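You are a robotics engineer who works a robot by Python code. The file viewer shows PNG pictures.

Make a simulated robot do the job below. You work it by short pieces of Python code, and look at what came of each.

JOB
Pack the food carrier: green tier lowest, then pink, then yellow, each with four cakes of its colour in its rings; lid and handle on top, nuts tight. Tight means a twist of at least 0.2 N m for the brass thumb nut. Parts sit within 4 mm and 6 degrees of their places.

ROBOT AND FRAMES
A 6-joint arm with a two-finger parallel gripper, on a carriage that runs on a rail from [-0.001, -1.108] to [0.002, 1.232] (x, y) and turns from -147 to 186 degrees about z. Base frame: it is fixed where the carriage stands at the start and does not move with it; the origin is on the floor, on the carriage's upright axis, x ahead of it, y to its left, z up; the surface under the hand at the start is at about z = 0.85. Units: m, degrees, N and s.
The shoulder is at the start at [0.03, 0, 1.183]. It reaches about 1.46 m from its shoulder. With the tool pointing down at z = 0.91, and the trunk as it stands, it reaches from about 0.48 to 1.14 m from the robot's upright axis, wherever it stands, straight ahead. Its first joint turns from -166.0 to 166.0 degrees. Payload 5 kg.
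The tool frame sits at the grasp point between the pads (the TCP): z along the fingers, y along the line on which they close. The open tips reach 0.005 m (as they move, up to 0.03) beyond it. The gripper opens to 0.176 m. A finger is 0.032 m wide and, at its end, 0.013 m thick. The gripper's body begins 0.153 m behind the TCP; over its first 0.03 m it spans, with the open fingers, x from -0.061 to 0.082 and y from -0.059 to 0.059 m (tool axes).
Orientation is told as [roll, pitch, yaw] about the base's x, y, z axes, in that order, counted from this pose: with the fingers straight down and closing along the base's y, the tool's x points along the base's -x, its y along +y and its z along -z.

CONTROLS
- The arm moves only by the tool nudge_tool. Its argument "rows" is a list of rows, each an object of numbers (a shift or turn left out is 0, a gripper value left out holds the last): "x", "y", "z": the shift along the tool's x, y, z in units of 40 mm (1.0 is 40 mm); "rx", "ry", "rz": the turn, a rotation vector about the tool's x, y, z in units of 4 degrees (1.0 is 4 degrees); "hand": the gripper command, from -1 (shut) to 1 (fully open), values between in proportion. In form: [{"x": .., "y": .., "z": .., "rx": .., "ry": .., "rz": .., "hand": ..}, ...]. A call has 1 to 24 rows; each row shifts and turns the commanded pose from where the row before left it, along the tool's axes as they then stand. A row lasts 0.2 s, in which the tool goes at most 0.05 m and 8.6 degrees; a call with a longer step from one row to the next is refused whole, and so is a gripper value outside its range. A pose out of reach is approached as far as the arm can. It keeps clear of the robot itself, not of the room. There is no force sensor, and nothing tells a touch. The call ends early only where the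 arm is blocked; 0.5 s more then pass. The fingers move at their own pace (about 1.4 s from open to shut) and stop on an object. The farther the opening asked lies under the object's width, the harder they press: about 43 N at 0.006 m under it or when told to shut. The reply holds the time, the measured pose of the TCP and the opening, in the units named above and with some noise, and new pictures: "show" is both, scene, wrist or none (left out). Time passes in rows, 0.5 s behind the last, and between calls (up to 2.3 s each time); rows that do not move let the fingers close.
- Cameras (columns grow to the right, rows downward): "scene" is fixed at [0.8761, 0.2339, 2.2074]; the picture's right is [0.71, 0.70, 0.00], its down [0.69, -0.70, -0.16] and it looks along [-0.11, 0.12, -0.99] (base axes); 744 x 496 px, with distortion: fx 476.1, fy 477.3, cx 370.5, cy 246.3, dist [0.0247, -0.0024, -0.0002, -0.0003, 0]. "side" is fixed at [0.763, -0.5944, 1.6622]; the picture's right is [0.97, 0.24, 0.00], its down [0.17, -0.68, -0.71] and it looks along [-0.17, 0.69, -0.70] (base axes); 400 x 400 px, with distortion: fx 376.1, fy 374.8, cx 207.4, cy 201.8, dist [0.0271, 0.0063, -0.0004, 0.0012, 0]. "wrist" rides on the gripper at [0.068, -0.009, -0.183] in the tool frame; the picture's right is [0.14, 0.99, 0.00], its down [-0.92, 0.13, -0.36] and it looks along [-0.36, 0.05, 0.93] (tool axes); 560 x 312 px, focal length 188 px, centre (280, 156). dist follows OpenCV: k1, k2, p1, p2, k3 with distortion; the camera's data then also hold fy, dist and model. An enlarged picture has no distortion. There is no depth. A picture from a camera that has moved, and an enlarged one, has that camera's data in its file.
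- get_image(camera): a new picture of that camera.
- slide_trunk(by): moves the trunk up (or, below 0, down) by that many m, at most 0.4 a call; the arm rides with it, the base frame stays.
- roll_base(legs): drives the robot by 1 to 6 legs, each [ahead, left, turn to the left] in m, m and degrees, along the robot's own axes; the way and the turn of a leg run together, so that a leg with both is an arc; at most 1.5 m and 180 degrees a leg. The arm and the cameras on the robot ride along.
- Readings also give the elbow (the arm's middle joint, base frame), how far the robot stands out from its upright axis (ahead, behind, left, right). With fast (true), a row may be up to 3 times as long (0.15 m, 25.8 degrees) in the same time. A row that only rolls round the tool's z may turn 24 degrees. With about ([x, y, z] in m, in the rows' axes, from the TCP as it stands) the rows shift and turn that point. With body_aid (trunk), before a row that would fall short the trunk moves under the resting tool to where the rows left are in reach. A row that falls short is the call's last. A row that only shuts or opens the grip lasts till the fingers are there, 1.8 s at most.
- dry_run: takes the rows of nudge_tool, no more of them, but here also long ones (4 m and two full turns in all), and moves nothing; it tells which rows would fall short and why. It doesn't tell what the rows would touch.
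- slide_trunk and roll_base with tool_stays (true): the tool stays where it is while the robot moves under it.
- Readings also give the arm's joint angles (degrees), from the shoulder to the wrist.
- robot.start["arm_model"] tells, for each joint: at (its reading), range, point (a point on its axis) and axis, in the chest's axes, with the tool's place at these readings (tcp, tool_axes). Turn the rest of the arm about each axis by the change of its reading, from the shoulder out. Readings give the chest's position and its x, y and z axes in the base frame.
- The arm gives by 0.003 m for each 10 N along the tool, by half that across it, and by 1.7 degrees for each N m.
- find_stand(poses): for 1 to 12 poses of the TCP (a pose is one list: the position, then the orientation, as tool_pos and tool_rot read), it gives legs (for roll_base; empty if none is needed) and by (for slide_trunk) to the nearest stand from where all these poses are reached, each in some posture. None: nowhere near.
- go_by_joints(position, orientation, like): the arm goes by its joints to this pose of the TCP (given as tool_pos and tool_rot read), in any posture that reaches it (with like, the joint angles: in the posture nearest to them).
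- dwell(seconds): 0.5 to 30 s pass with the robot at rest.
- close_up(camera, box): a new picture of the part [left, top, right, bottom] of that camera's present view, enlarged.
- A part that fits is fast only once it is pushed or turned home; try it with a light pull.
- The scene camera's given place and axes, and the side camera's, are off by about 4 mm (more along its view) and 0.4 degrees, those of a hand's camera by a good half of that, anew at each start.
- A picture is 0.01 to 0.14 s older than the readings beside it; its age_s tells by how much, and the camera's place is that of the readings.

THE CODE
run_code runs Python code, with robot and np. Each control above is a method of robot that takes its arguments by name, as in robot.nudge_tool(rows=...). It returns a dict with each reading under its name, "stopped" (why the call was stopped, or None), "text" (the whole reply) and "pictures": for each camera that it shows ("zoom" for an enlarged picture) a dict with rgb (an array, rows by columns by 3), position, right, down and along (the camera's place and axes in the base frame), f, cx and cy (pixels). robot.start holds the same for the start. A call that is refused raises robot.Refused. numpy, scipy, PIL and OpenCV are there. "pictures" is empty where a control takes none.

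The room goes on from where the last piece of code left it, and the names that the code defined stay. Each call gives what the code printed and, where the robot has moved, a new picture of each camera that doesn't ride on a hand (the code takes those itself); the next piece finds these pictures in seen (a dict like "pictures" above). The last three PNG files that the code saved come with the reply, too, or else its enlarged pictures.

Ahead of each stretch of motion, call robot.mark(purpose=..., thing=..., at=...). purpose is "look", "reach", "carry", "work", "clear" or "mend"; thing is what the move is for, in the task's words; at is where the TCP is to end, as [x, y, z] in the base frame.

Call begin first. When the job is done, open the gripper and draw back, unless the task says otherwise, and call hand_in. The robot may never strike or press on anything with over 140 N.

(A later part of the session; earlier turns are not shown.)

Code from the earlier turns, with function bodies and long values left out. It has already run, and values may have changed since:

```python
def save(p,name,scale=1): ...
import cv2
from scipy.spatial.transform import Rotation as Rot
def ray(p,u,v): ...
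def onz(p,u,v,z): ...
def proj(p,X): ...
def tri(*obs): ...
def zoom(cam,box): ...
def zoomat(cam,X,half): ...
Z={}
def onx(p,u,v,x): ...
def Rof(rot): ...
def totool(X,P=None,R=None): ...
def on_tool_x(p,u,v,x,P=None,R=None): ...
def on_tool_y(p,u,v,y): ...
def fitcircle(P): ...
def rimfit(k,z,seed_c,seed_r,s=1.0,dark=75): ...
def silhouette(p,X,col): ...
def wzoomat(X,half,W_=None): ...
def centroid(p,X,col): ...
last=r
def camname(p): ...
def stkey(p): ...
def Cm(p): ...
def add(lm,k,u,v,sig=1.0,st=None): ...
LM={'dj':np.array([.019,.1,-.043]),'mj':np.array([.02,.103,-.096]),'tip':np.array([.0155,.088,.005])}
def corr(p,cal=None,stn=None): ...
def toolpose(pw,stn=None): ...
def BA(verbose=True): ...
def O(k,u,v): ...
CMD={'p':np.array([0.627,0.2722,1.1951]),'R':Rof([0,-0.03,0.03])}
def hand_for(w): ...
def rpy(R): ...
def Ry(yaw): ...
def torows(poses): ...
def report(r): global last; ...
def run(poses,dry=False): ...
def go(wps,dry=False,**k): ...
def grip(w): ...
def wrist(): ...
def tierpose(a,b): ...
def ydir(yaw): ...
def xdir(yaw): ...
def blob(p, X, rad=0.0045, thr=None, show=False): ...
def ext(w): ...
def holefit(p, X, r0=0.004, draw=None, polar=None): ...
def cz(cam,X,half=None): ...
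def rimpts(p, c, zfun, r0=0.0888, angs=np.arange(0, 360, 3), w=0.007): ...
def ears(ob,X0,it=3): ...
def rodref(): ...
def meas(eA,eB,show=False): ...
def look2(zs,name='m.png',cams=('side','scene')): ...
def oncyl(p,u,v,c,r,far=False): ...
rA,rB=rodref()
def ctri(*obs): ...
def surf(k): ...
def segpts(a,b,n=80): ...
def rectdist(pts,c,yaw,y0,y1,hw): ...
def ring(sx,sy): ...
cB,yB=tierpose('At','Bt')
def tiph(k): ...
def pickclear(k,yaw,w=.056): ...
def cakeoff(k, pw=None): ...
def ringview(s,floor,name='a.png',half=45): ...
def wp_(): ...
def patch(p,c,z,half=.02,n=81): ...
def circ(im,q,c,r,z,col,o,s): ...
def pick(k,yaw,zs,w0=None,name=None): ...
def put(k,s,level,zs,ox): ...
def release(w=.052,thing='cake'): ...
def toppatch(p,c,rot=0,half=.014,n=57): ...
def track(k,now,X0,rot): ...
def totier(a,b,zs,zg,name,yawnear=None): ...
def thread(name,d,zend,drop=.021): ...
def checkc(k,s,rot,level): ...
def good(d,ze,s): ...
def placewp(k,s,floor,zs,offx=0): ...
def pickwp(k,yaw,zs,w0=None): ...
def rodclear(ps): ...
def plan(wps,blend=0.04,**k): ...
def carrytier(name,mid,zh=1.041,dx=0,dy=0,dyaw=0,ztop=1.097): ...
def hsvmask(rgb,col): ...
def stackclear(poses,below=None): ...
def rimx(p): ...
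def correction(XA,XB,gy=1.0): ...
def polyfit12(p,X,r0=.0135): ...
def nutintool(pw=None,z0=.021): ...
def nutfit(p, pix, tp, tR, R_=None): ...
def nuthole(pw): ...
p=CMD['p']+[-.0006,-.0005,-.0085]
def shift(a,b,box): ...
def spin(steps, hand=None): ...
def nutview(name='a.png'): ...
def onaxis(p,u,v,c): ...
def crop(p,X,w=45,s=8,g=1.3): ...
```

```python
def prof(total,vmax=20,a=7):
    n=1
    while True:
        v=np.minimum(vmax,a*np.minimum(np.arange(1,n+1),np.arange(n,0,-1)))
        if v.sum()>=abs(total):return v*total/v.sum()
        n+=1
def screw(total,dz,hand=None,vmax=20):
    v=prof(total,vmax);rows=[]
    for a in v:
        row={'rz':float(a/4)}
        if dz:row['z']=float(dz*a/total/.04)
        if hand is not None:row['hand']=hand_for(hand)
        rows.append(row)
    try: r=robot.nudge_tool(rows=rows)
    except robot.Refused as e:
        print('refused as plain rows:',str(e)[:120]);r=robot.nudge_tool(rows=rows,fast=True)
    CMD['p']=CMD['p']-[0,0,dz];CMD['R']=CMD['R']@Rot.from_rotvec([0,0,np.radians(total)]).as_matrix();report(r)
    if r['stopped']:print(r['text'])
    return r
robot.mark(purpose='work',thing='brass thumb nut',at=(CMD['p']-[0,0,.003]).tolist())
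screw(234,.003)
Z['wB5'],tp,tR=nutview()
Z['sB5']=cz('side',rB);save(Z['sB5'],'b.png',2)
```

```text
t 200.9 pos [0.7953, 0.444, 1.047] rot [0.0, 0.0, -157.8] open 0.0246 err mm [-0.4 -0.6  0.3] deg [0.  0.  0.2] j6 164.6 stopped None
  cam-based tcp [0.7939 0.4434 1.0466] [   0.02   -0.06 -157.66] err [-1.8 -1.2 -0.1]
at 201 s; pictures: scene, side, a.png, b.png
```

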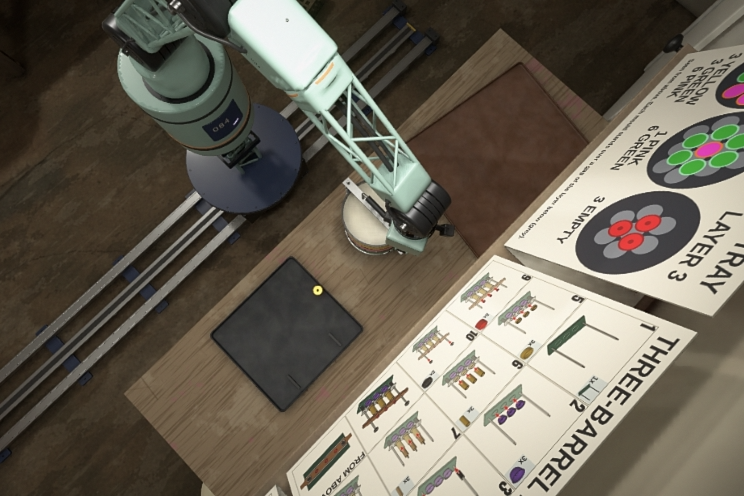

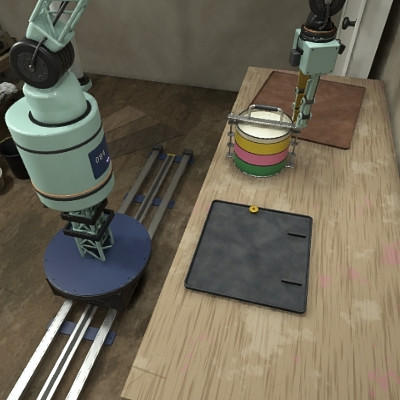

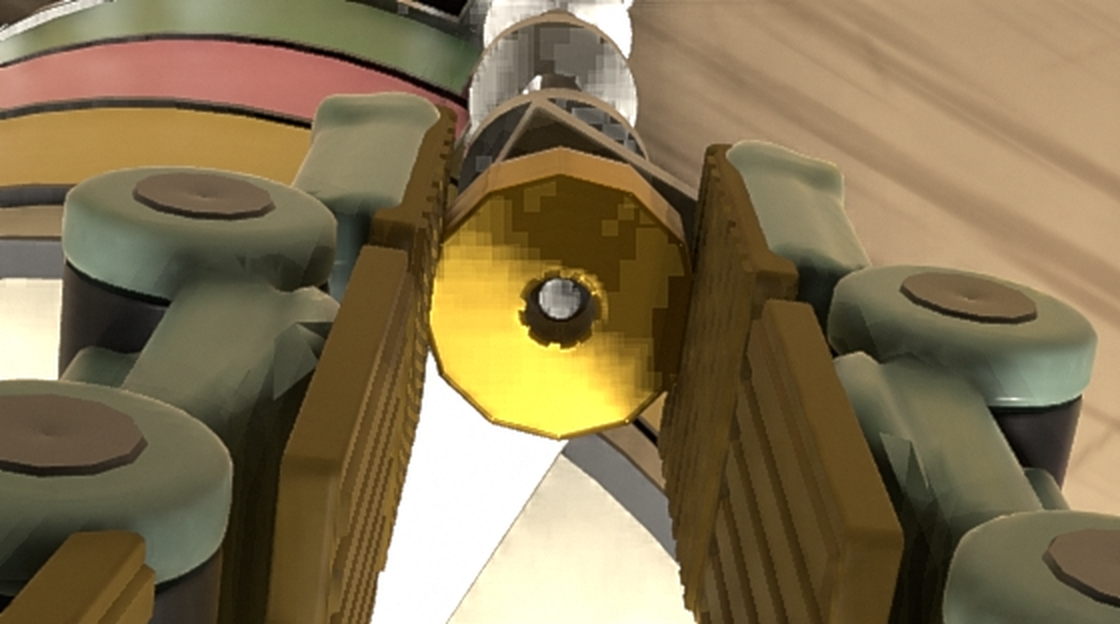

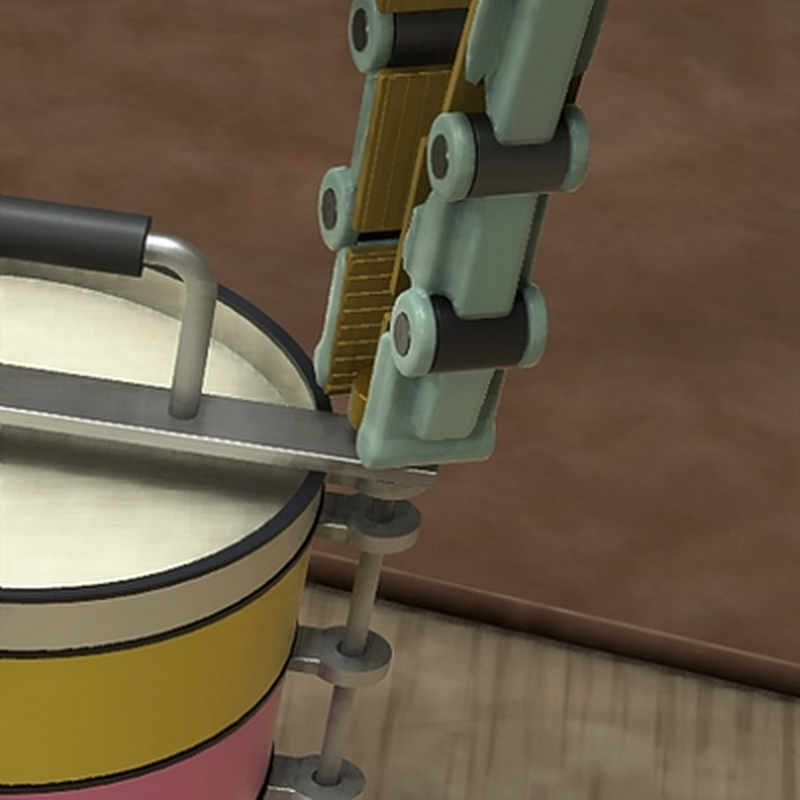

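```python
def rewind(total=330,up=0.0,w=.033):
    v=prof(-total,23.5,9);rows=[{'hand':hand_for(w)}]+[{'rz':float(a/4),'z':float(-up*a/-total/.04)} for a in v]
    r=robot.nudge_tool(rows=rows);CMD['p']=CMD['p']+[0,0,up];CMD['R']=CMD['R']@Rot.from_rotvec([0,0,np.radians(-total)]).as_matrix();report(r)
    assert not r['stopped'],r['text']
def nutstate(p,tp,tR):
    X=tp+tR@[0,0,.0215];return X
robot.mark(purpose='work',thing='brass thumb nut',at=(CMD['p']+[0,0,.0025]).tolist())
rewind(330,.0025)
Z['wB6'],tp,tR=nutview('a.png')
grip(0)
screw(330,.0022)
Z['wB7'],tp,tR=nutview('b.png')
Z['sB7']=cz('side',rB);save(Z['sB7'],'c.png',2)
```

```text
t 205.7 pos [0.7969, 0.444, 1.0492] rot [0.1, -0.1, 172.2] open 0.0328 err mm [ 1.2 -0.6 -0. ] deg [-0.09  0.11  0.2 ] j6 -165.0 stopped None
  cam-based tcp [0.7953 0.4436 1.0501] [  0.26  -0.18 172.25] err [-0.3 -1.   0.9]
t 206.5 pos [0.7971, 0.4441, 1.049] rot [0.1, -0.1, 172.1] open 0.0268 err mm [ 1.4 -0.5 -0.2] deg [-0.09  0.11  0.1 ] j6 -164.8 stopped None
t 211.0 pos [0.7971, 0.445, 1.0486] rot [-0.1, 0.2, -158.2] open 0.0268 err mm [1.4 0.4 1.6] deg [ 0.17 -0.15 -0.2 ] j6 165.1 stopped None
  cam-based tcp [0.7946 0.4447 1.049 ] [  -0.05   -0.03 -158.25] err [-1.1  0.1  2. ]
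at 211 s; pictures: scene, side, a.png, b.png, c.png
```

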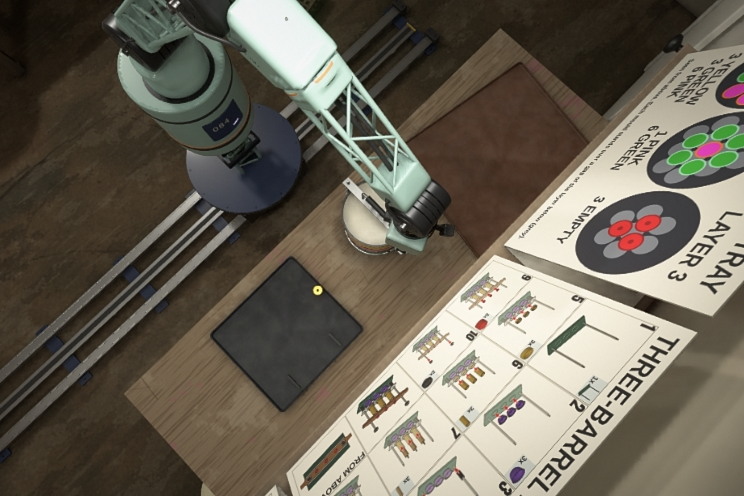

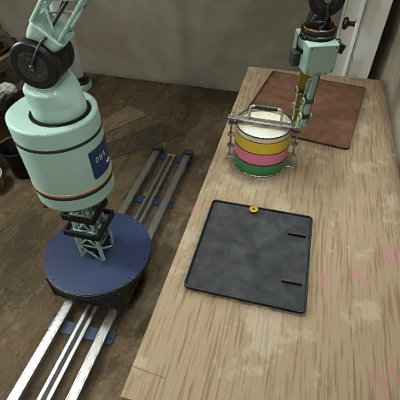

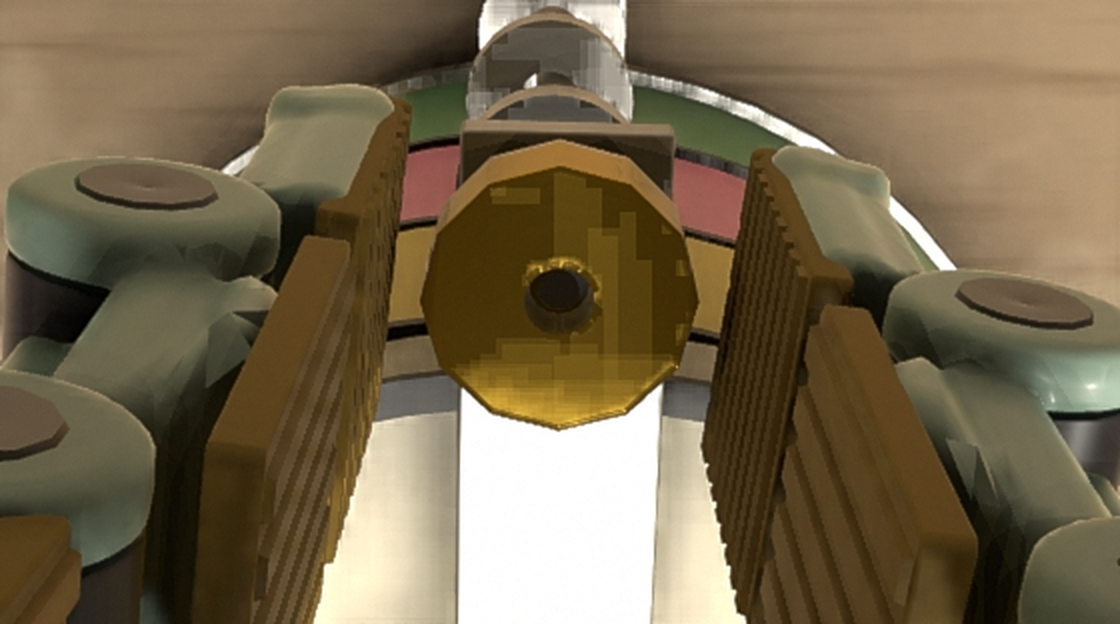

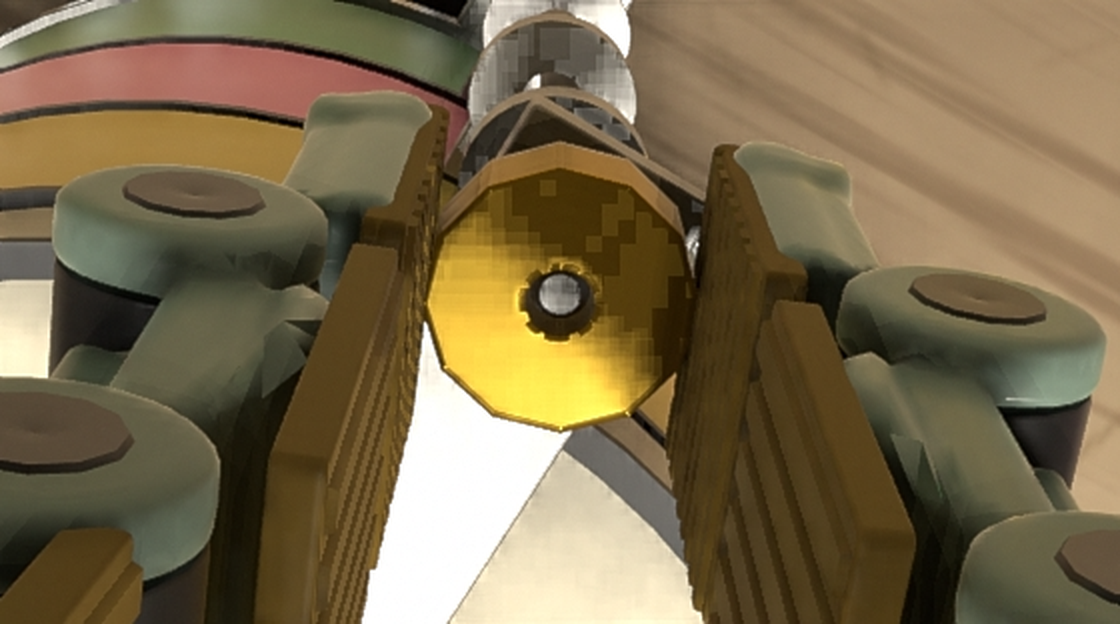

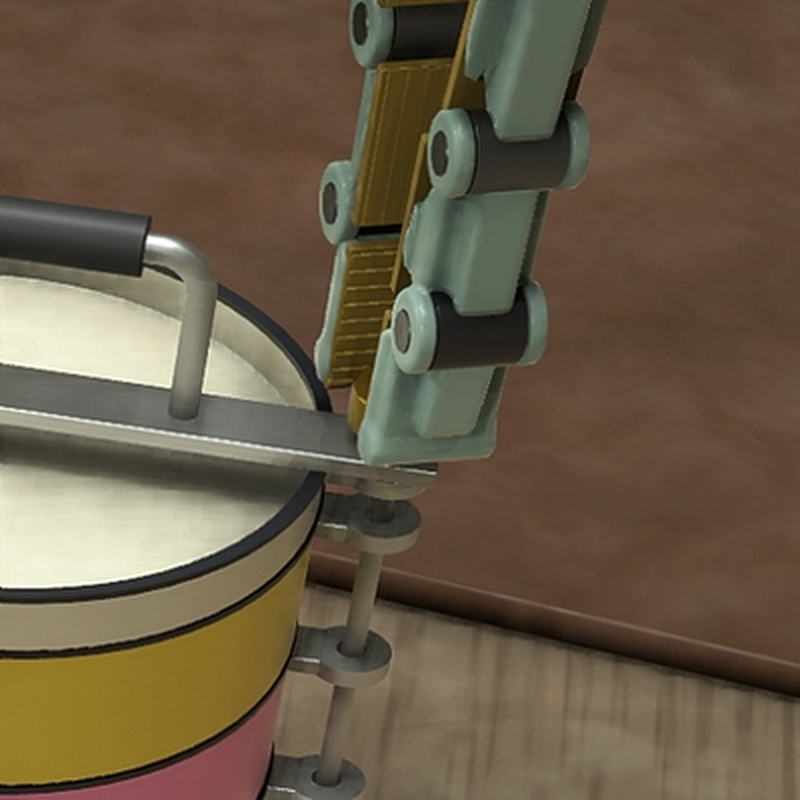

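```python
print('nut edge shift, stroke 2',shift(Z['sB5'],Z['sB7'],(172,182,182,216)),'bar',shift(Z['sB5'],Z['sB7'],(60,170,130,225)))
save({'rgb':np.hstack([crop(Z[k],rB-[.005,0,.002],30,10,1.5) for k in('sB4','sB5','sB7')])},'a.png')
def tipdepth(p,tp,tR,nut,tip):
    q=corr(p);a=onz(q,nut[0]/2,nut[1]/2,1.027);b=onz(q,tip[0]/2,tip[1]/2,1.0223);o,d=ray(q,nut[0]/2,nut[1]/2)
    t=((b[:2]-o[:2])@d[:2])/(d[:2]@d[:2]);return (o+t*d)[2]
print([round(tipdepth(Z[k],0,0,n,t),4) for k,n,t in[('wB4',(562.5,307),(561,294)),('wB5',(561,306),(559.5,298)),('wB7',(559.5,299.5),(559.5,294))]])
```

```text
nut edge shift, stroke 2 (array([-0.25,  1.75]), 0.853) bar (array([0., 0.]), 0.999)
[np.float64(1.0263), np.float64(1.0248), np.float64(1.024)]
at 211 s; pictures: a.png
```

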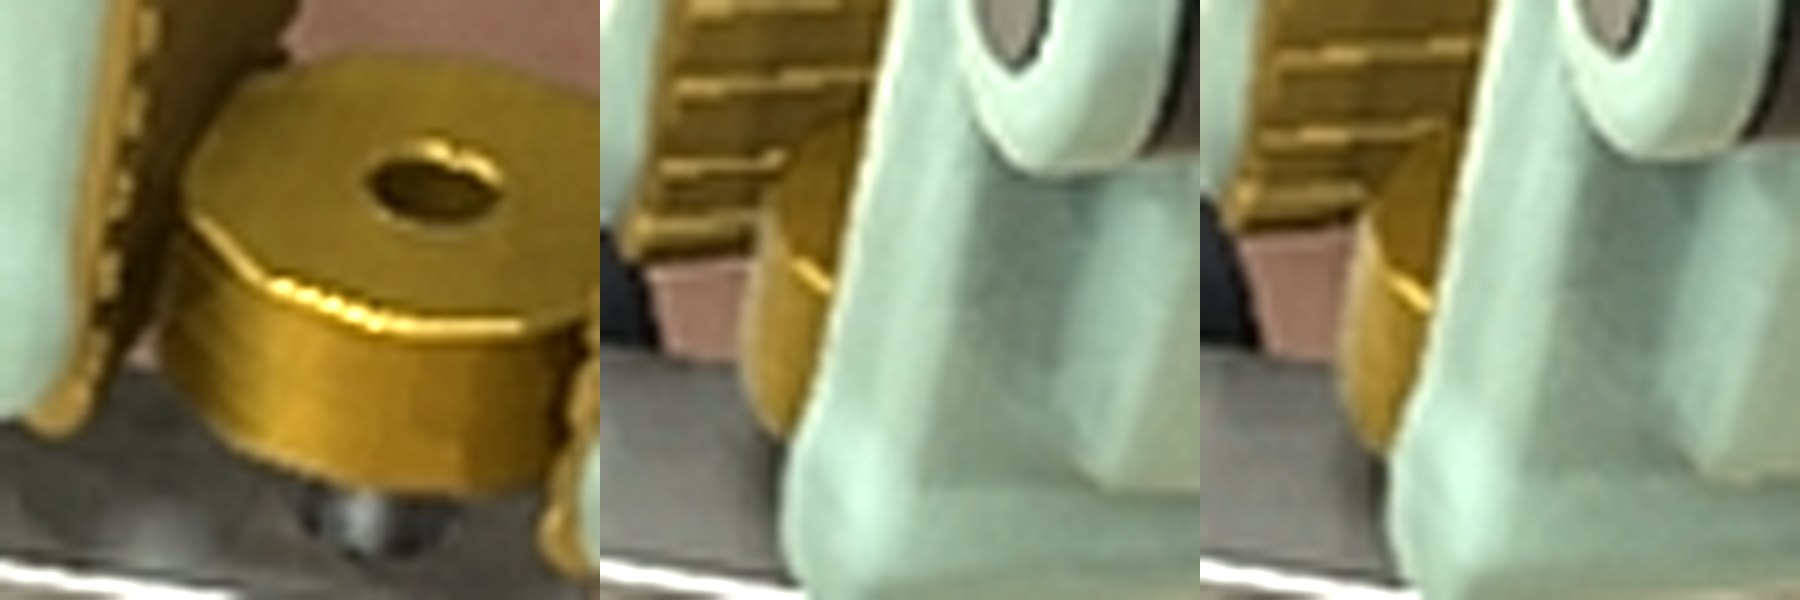

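```python
TURN={'B':324+330}
def lag():
    a=Rot.from_matrix(Rof(last['tool_rot'])@CMD['R'].T).as_rotvec(degrees=True)[2]
    tp,tR=toolpose(wrist());b=Rot.from_matrix(tR@CMD['R'].T).as_rotvec(degrees=True)[2]
    return round(a,2),round(b,2)
def stroke(n,back=330,fwd=330,up=0.0):
    robot.mark(purpose='work',thing='brass thumb nut',at=(CMD['p']+[0,0,up-fwd/360*.001]).tolist())
    rewind(back,up);grip(0);screw(fwd,fwd/360*.001,vmax=23);TURN[n]+=fwd
    l=lag();print('turned',TURN[n],'lag',l);return l
SB=[Z['sB7']]
for i,(b_,f_,u_) in enumerate([(322.6,322.6,.0016),(330,330,0),(330,330,0)]):
    l=stroke('B',b_,f_,u_);SB.append(cz('side',rB));print('nut px',shift(SB[-2],SB[-1],(172,184+2*i,181,214+2*i)),'bar',shift(Z['sB5'],SB[-1],(60,170,130,225)))
    assert np.mean(l)<.6
Z['wB8'],tp,tR=nutview('a.png')
save({'rgb':np.hstack([crop(p,rB-[.005,0,.005],26,8,1.5) for p in SB])},'b.png')
```

```text
t 215.8 pos [0.7967, 0.4446, 1.049] rot [-0.1, 0.2, 164.8] open 0.0334 err mm [1.  0.  0.4] deg [ 0.04 -0.22  0.2 ] j6 -158.0 stopped None
t 216.5 pos [0.7968, 0.4448, 1.0489] rot [-0.2, 0.1, 164.3] open 0.0271 err mm [1.1 0.2 0.3] deg [ 0.17 -0.15 -0.3 ] j6 -157.6 stopped None
t 220.9 pos [0.7959, 0.4443, 1.0476] rot [-0.2, 0.0, -158.1] open 0.0271 err mm [ 0.2 -0.3 -0.1] deg [ 0.19  0.07 -0.1 ] j6 164.9 stopped None
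turned 976.6 lag (np.float64(-0.1), np.float64(-0.14))
nut px (array([-0.25,  1.25]), 0.91) bar (array([0.  , 0.25]), 0.996)
t 225.8 pos [0.7962, 0.4446, 1.0473] rot [0.1, 0.1, 172.3] open 0.0327 err mm [ 0.5  0.  -0.4] deg [-0.11 -0.09  0.3 ] j6 -165.1 stopped None
t 226.6 pos [0.7961, 0.4446, 1.0473] rot [0.3, 0.0, 171.9] open 0.0261 err mm [ 0.4  0.  -0.4] deg [-0.3   0.04 -0.1 ] j6 -164.6 stopped None
t 231.1 pos [0.7959, 0.4433, 1.0452] rot [-0.1, -0.1, -158.2] open 0.0255 err mm [ 0.2 -1.3 -1.6] deg [ 0.06  0.13 -0.2 ] j6 165.1 stopped None
turned 1306.6 lag (np.float64(-0.2), np.float64(-0.08))
nut px (array([-0.75,  2.75]), 0.858) bar (array([0.  , 0.25]), 0.996)
t 236.0 pos [0.7957, 0.4436, 1.0451] rot [0.0, 0.0, 172.3] open 0.0331 err mm [ 0.  -1.  -1.7] deg [0.  0.  0.3] j6 -165.3 stopped None
t 236.6 pos [0.7957, 0.4435, 1.0451] rot [-0.1, 0.0, 172.0] open 0.0269 err mm [ 0.  -1.1 -1.7] deg [ 0.1  -0.01  0.  ] j6 -165.0 stopped None
t 241.0 pos [0.7962, 0.4442, 1.0454] rot [0.2, -0.2, -158.1] open 0.0264 err mm [ 0.5 -0.4 -0.5] deg [-0.26  0.11 -0.1 ] j6 165.4 stopped None
turned 1636.6 lag (np.float64(-0.1), np.float64(0.03))
nut px (array([0.  , 1.25]), 0.96) bar (array([ 1.75, -0.75]), 0.981)
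  cam-based tcp [0.7952 0.4436 1.0462] [   0.28   -0.27 -157.97] err [-0.5 -1.   0.3]
at 241 s; pictures: scene, side, a.png, b.png
```

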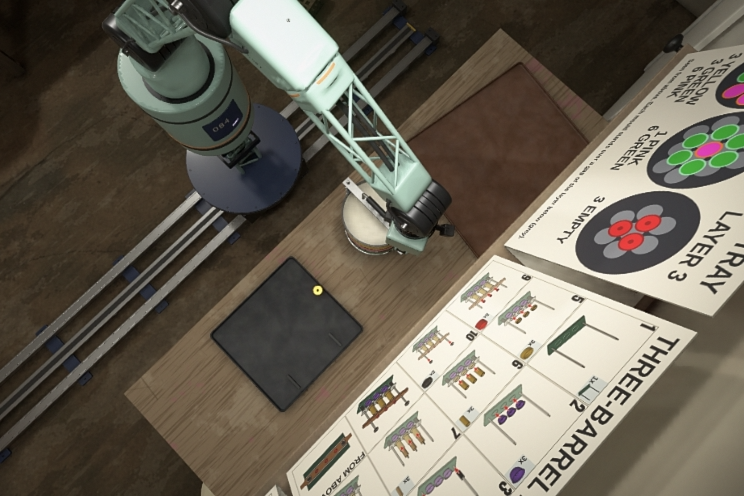

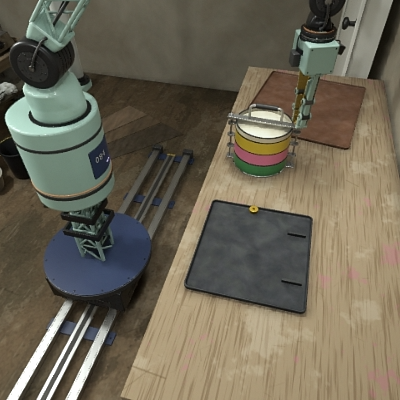

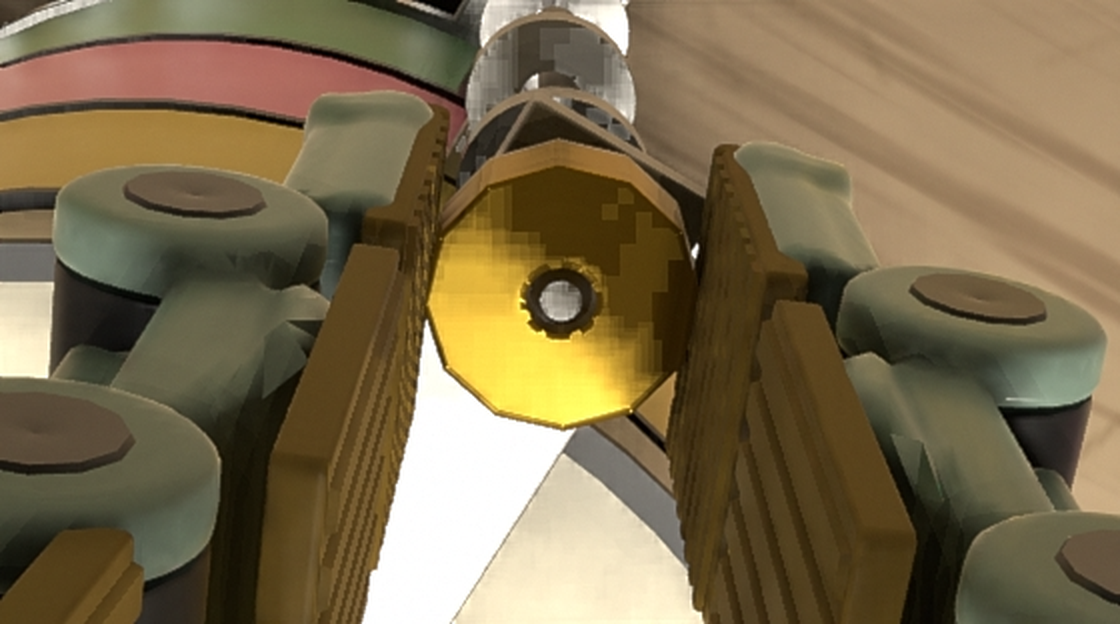

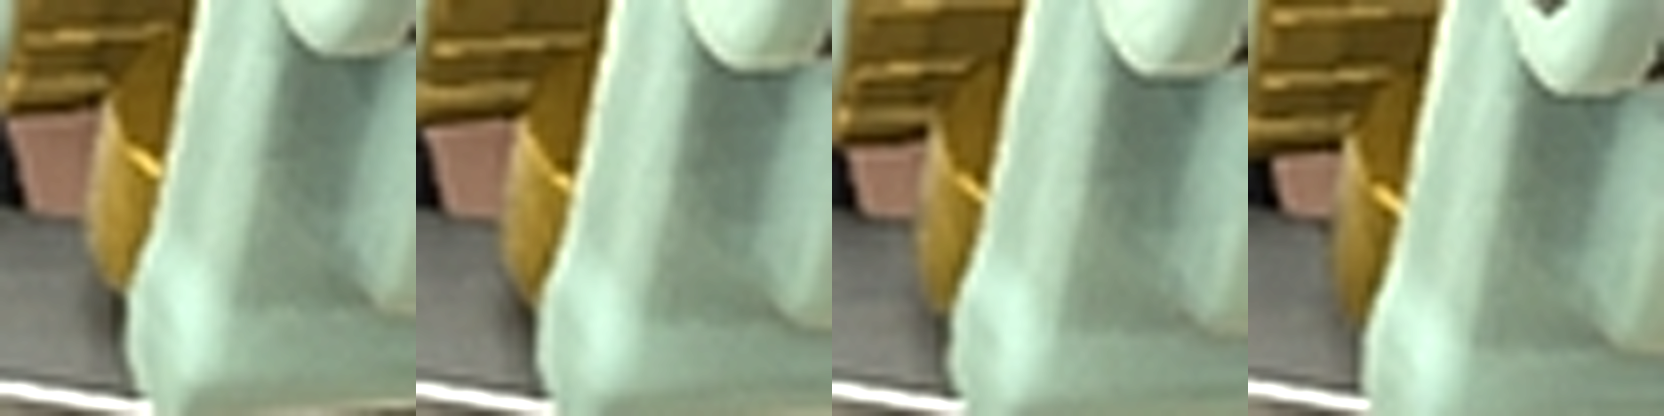

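```python
p=cz('scene',rA);Z['tA16']=p
print('rod A tip',shift(Z['tA15'],p,(366,243,379,256)),'bar end',shift(Z['tA15'],p,(335,222,368,268)),'lid rim',shift(Z['tA15'],p,(330,330,375,440)))
print('side: rod B low',shift(Z['sB5'],SB[-1],(160,280,200,320)),'ear',shift(Z['sB5'],SB[-1],(150,310,200,345)),'post',shift(Z['sB5'],SB[-1],(70,110,115,215)),'lid',shift(Z['sB5'],SB[-1],(60,250,165,330)))
save(p,'a.png',1.5);save(SB[-1],'b.png',2)
print(round(tipdepth(Z['wB8'],0,0,(560,297),(560,300)),4))
```

```text
rod A tip (array([0.25, 0.5 ]), 0.972) bar end (array([ 0.25, -0.75]), 0.993) lid rim (array([ 0.25, -0.5 ]), 0.995)
side: rod B low (array([0., 0.]), 0.997) ear (array([0., 0.]), 0.992) post (array([ 2.  , -0.75]), 0.973) lid (array([ 1.  , -0.75]), 0.99)
1.0214
at 241 s; pictures: a.png, b.png
```

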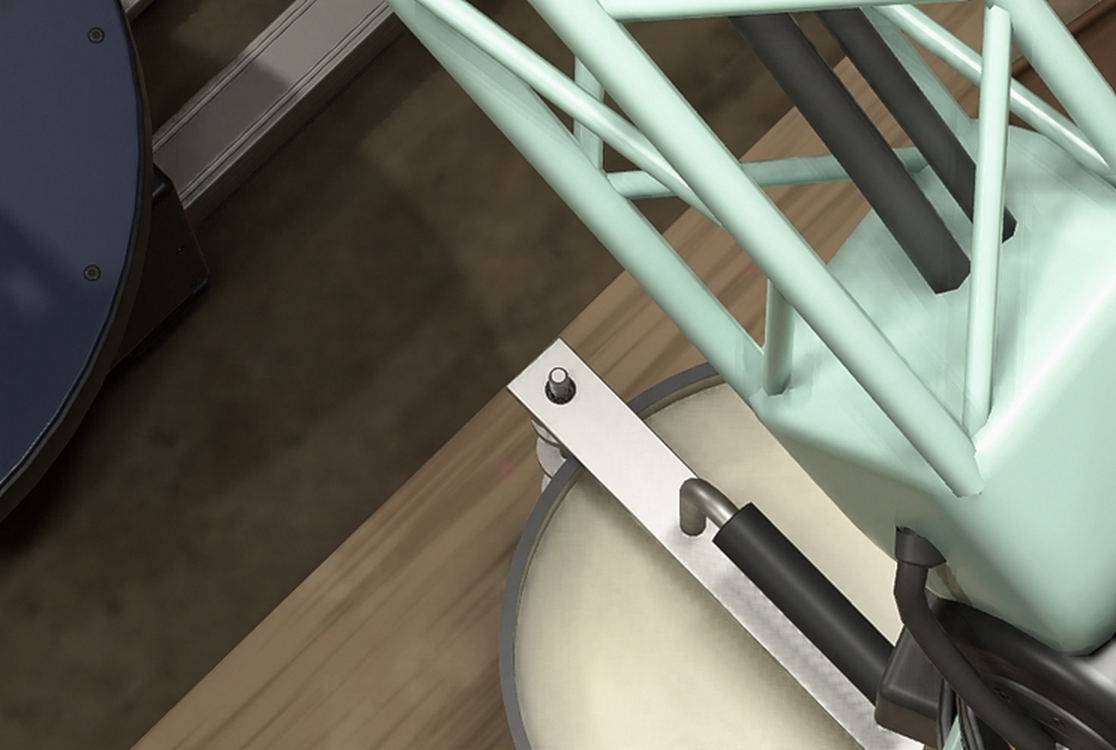

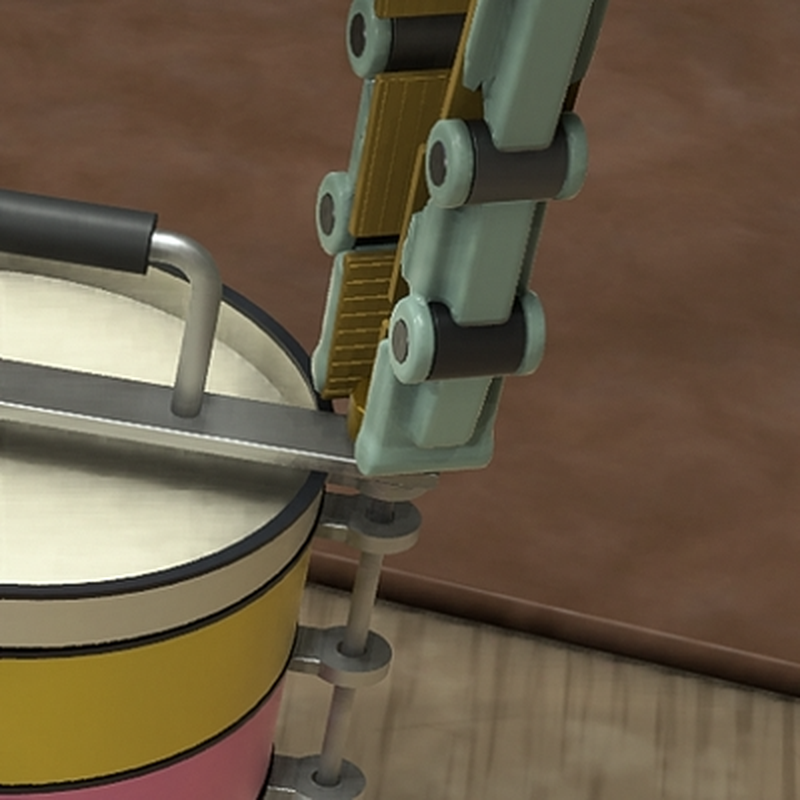

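```python
X=rA.copy();X[2]=1.005;Z['sA17']=cz('side',X);save(Z['sA17'],'a.png',2)
X=np.array([cB[0],cB[1],.98]);Z['s17']=cz('side',X,42);save(Z['s17'],'b.png',2)
save({'rgb':np.hstack([crop(p,rB-[.01,0,.02],50,6,1.4) for p in (SB[-2],SB[-1])])},'c.png')
```

```text
at 241 s; pictures: a.png, b.png, c.png
```

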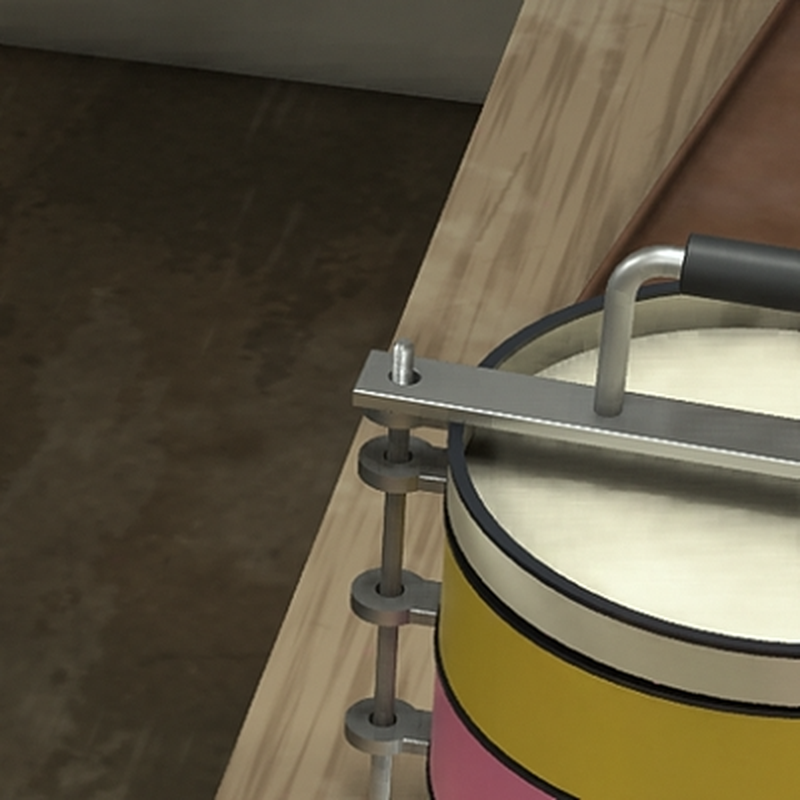

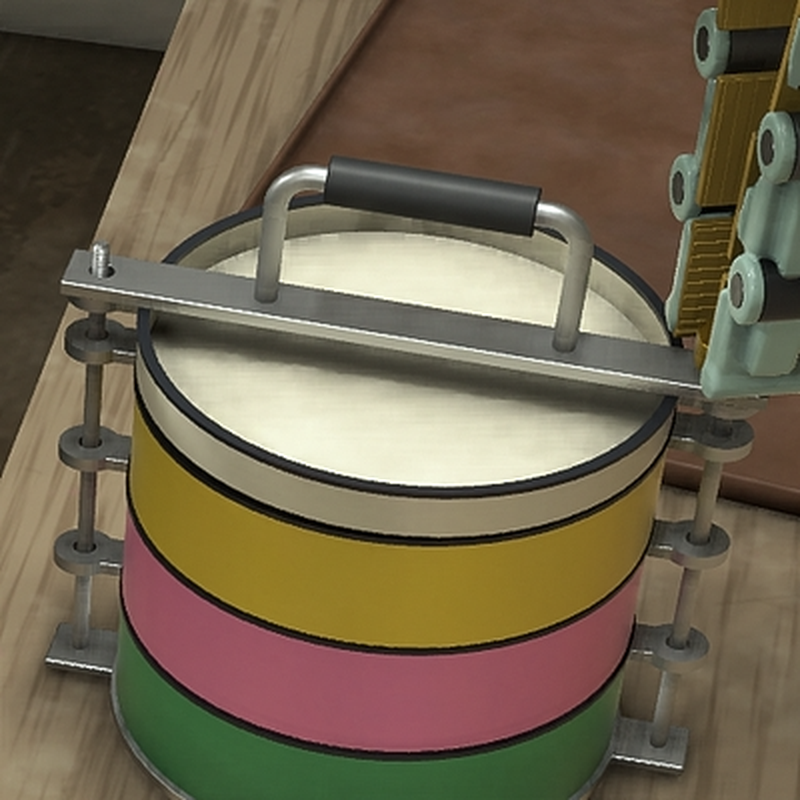

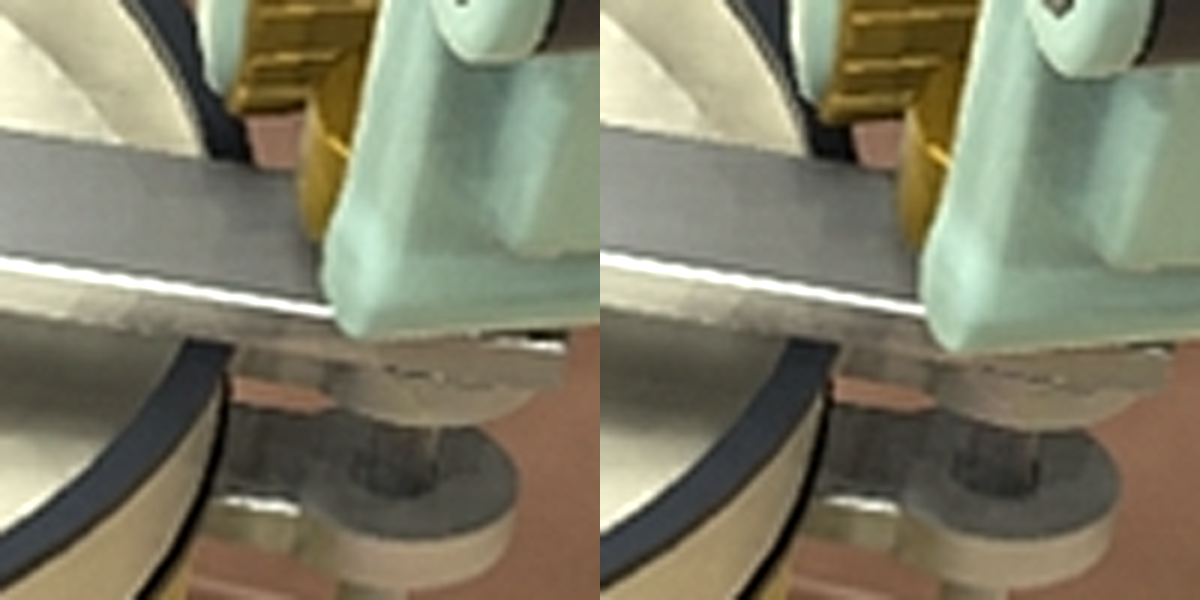

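```python
print('bar at A',onaxis(Z['sA17'],402/2,377/2,rA),'tip',onaxis(Z['sA17'],403/2,344/2,rA))
robot.mark(purpose='mend',thing='brass thumb nut',at=CMD['p'].tolist())
screw(-60,-.0002,vmax=15);TURN['B']-=60
X=rA.copy();X[2]=1.005;Z['sA18']=cz('side',X);save(Z['sA18'],'a.png',2)
print('bar end A shift px',shift(Z['sA17'],Z['sA18'],(170,172,195,205)))
p=cz('side',rB);Z['sB18']=p;print('post vs flat',shift(Z['sB5'],p,(70,110,115,215)));save(p,'b.png',2)
Z['wB18'],tp,tR=nutview('c.png')
```

```text
bar at A (array([0.5842, 0.449 , 1.0119]), array([0.2892, 0.0499])) tip (array([0.584 , 0.449 , 1.0221]), array([0.0963, 0.0166]))
t 242.5 pos [0.7963, 0.444, 1.0455] rot [0.2, -0.1, -98.0] open 0.0264 err mm [ 0.6 -0.6 -0.6] deg [-0.13 -0.18  0.  ] j6 105.3 stopped None
bar end A shift px (array([-1.  ,  4.25]), 0.974)
post vs flat (array([0.75, 0.  ]), 0.995)
  cam-based tcp [0.7961 0.4419 1.0452] [  0.18  -0.25 -97.99] err [ 0.4 -2.7 -0.8]
at 242 s; pictures: scene, side, a.png, b.png, c.png
```

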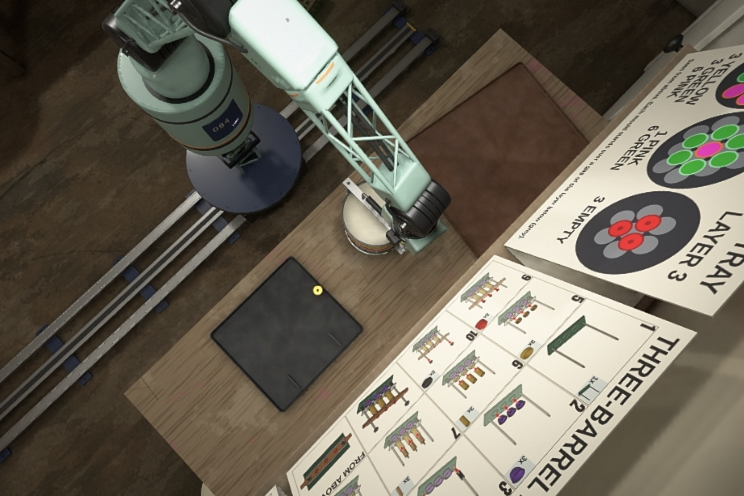

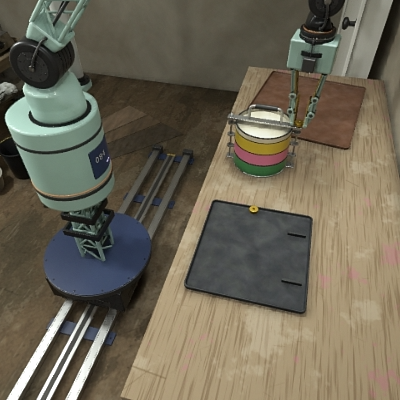

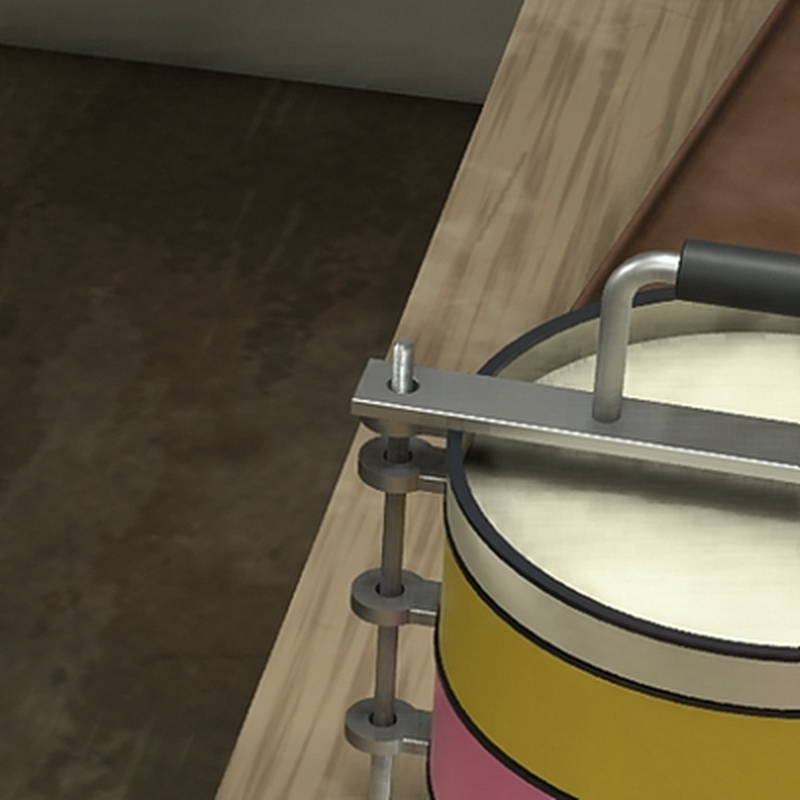

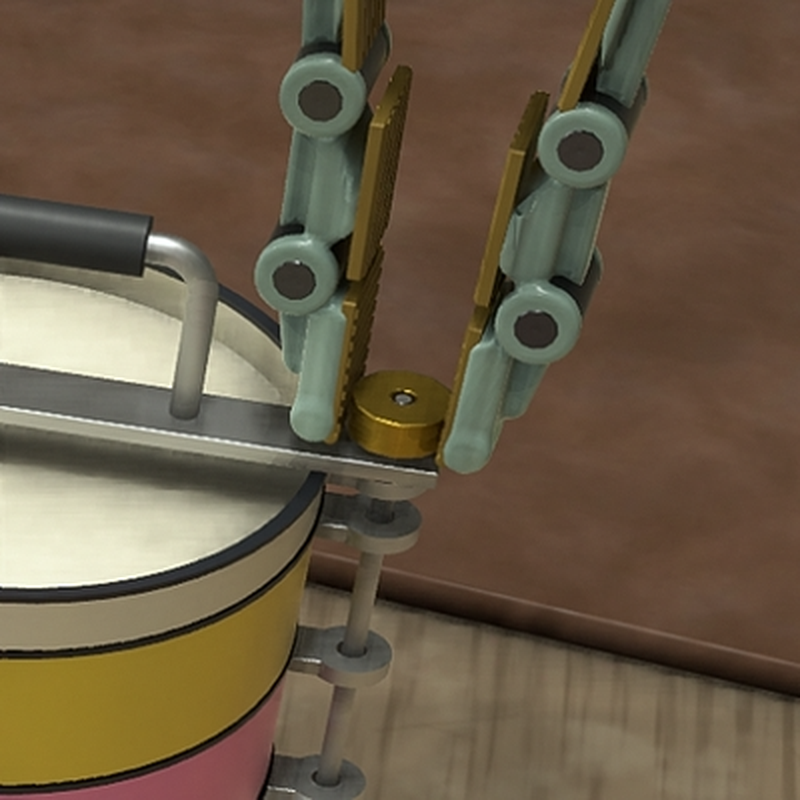

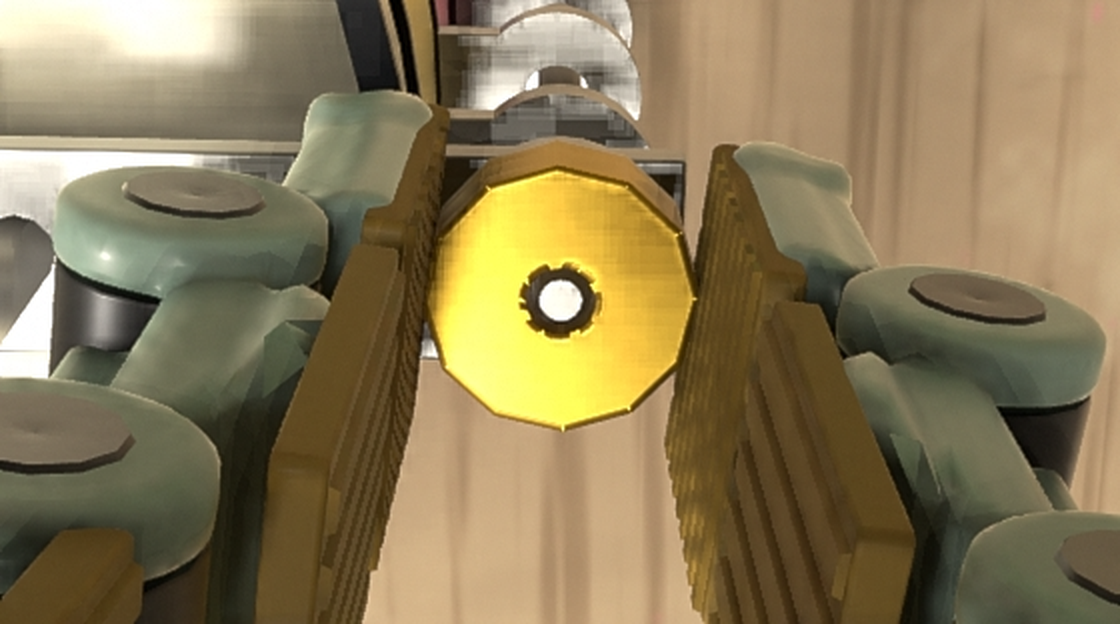

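```python
BCMD=CMD['p'].copy()
release(.034,'brass thumb nut')
N1=LM['N1'];g=np.array([N1[0]-.0005,N1[1]+.0003,.8937]);p=CMD['p']
wp=[([p[0]+.002,p[1]-.02,1.072],-96,.02),([.785,.33,1.06],-30,.04,.036),([.73,.23,.985],45,.04),(g+[0,0,.03],86.2,.035),(g,86.2,.01)]
ps=plan(wp,blend=[.015,.05,.05,.015],wmax=8.5);print(len(ps))
for p_,R,_ in ps:print(p_.round(3),rpy(R)[2].round(),end='; ')
```

```text
t 243.2 pos [0.7963, 0.444, 1.0455] rot [0.2, -0.1, -98.0] open 0.0337 err mm [ 0.6 -0.6 -0.6] deg [-0.13 -0.18  0.  ] j6 105.3 stopped None
28
[0.796 0.441 1.051] -98.0; [0.797 0.429 1.065] -96.0; [0.797 0.417 1.07 ] -91.0; [0.795 0.405 1.07 ] -83.0; [0.794 0.393 1.068] -74.0; [0.792 0.381 1.067] -66.0; [0.79  0.37  1.065] -58.0; [0.788 0.358 1.063] -49.0; [0.786 0.347 1.06 ] -41.0; [0.783 0.336 1.056] -32.0; [0.779 0.324 1.051] -24.0; [0.774 0.312 1.045] -16.0; [0.768 0.3   1.037] -7.0; [0.762 0.289 1.029] 1.0; [0.756 0.277 1.021] 9.0; [0.75  0.266 1.012] 18.0; [0.744 0.255 1.004] 26.0; [0.738 0.244 0.995] 35.0; [0.732 0.235 0.985] 43.0; [0.727 0.225 0.974] 51.0; [0.722 0.217 0.963] 60.0; [0.718 0.209 0.951] 68.0; [0.714 0.202 0.938] 76.0; [0.71  0.196 0.927] 84.0; [0.709 0.194 0.92 ] 86.0; [0.709 0.193 0.91 ] 86.0; [0.709 0.193 0.9  ] 86.0; [0.709 0.193 0.894] 86.0;
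at 243 s; pictures: scene, side
```

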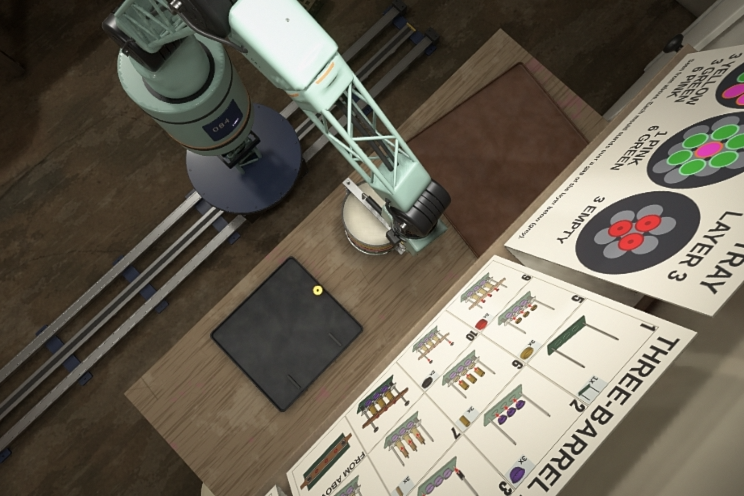

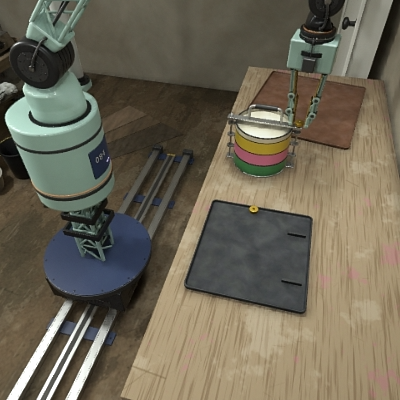

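```python
wp=[([p[0]+.002,p[1]-.018,1.072],-82,.02),([.785,.33,1.06],-25,.04,.036),([.73,.23,.985],45,.04),(g+[0,0,.024],86.2,.035)]
ps=plan(wp,blend=[.012,.05,.05],wmax=8.55,acc=.03);print(len(ps))
robot.mark(purpose='reach',thing='brass thumb nut',at=g.tolist());run(ps)
pw=wrist();tp,tR=wp_();Z['wn1']=cz('wrist',N1);save(Z['wn1'],'a.png',2)
h=holefit(Z['wn1'],N1,.0037);print('nut in tool',tR.T@(h[1]-tp),h[2:],polyfit12(Z['wn1'],N1))
Z['sn1']=cz('side',N1+[0,0,.02]);save(Z['sn1'],'b.png',2)
Z['t19']=cz('scene',[cB[0],cB[1],1.0]);save(Z['t19'],'c.png',1.5)
```

```text
23
t 248.4 pos [0.7089, 0.1931, 0.9153] rot [-0.1, -0.1, 86.3] open 0.0364 err mm [ 0.3  0.1 -2.4] deg [ 0.09 -0.11  0.1 ] j6 -99.7 stopped None
  cam-based tcp [0.7107 0.1916 0.9164] [-0.15 -0.09 86.43] err [ 2.1 -1.4 -1.3]
nut in tool [-0.0002 -0.0003  0.0487] (np.float64(0.0038874414823363117), 0.75) (array([ 2.0024, -0.9376, 12.4707]), np.float64(19.775263262389405), np.float64(112.62672681107969))
at 248 s; pictures: scene, side, a.png, b.png, c.png
```

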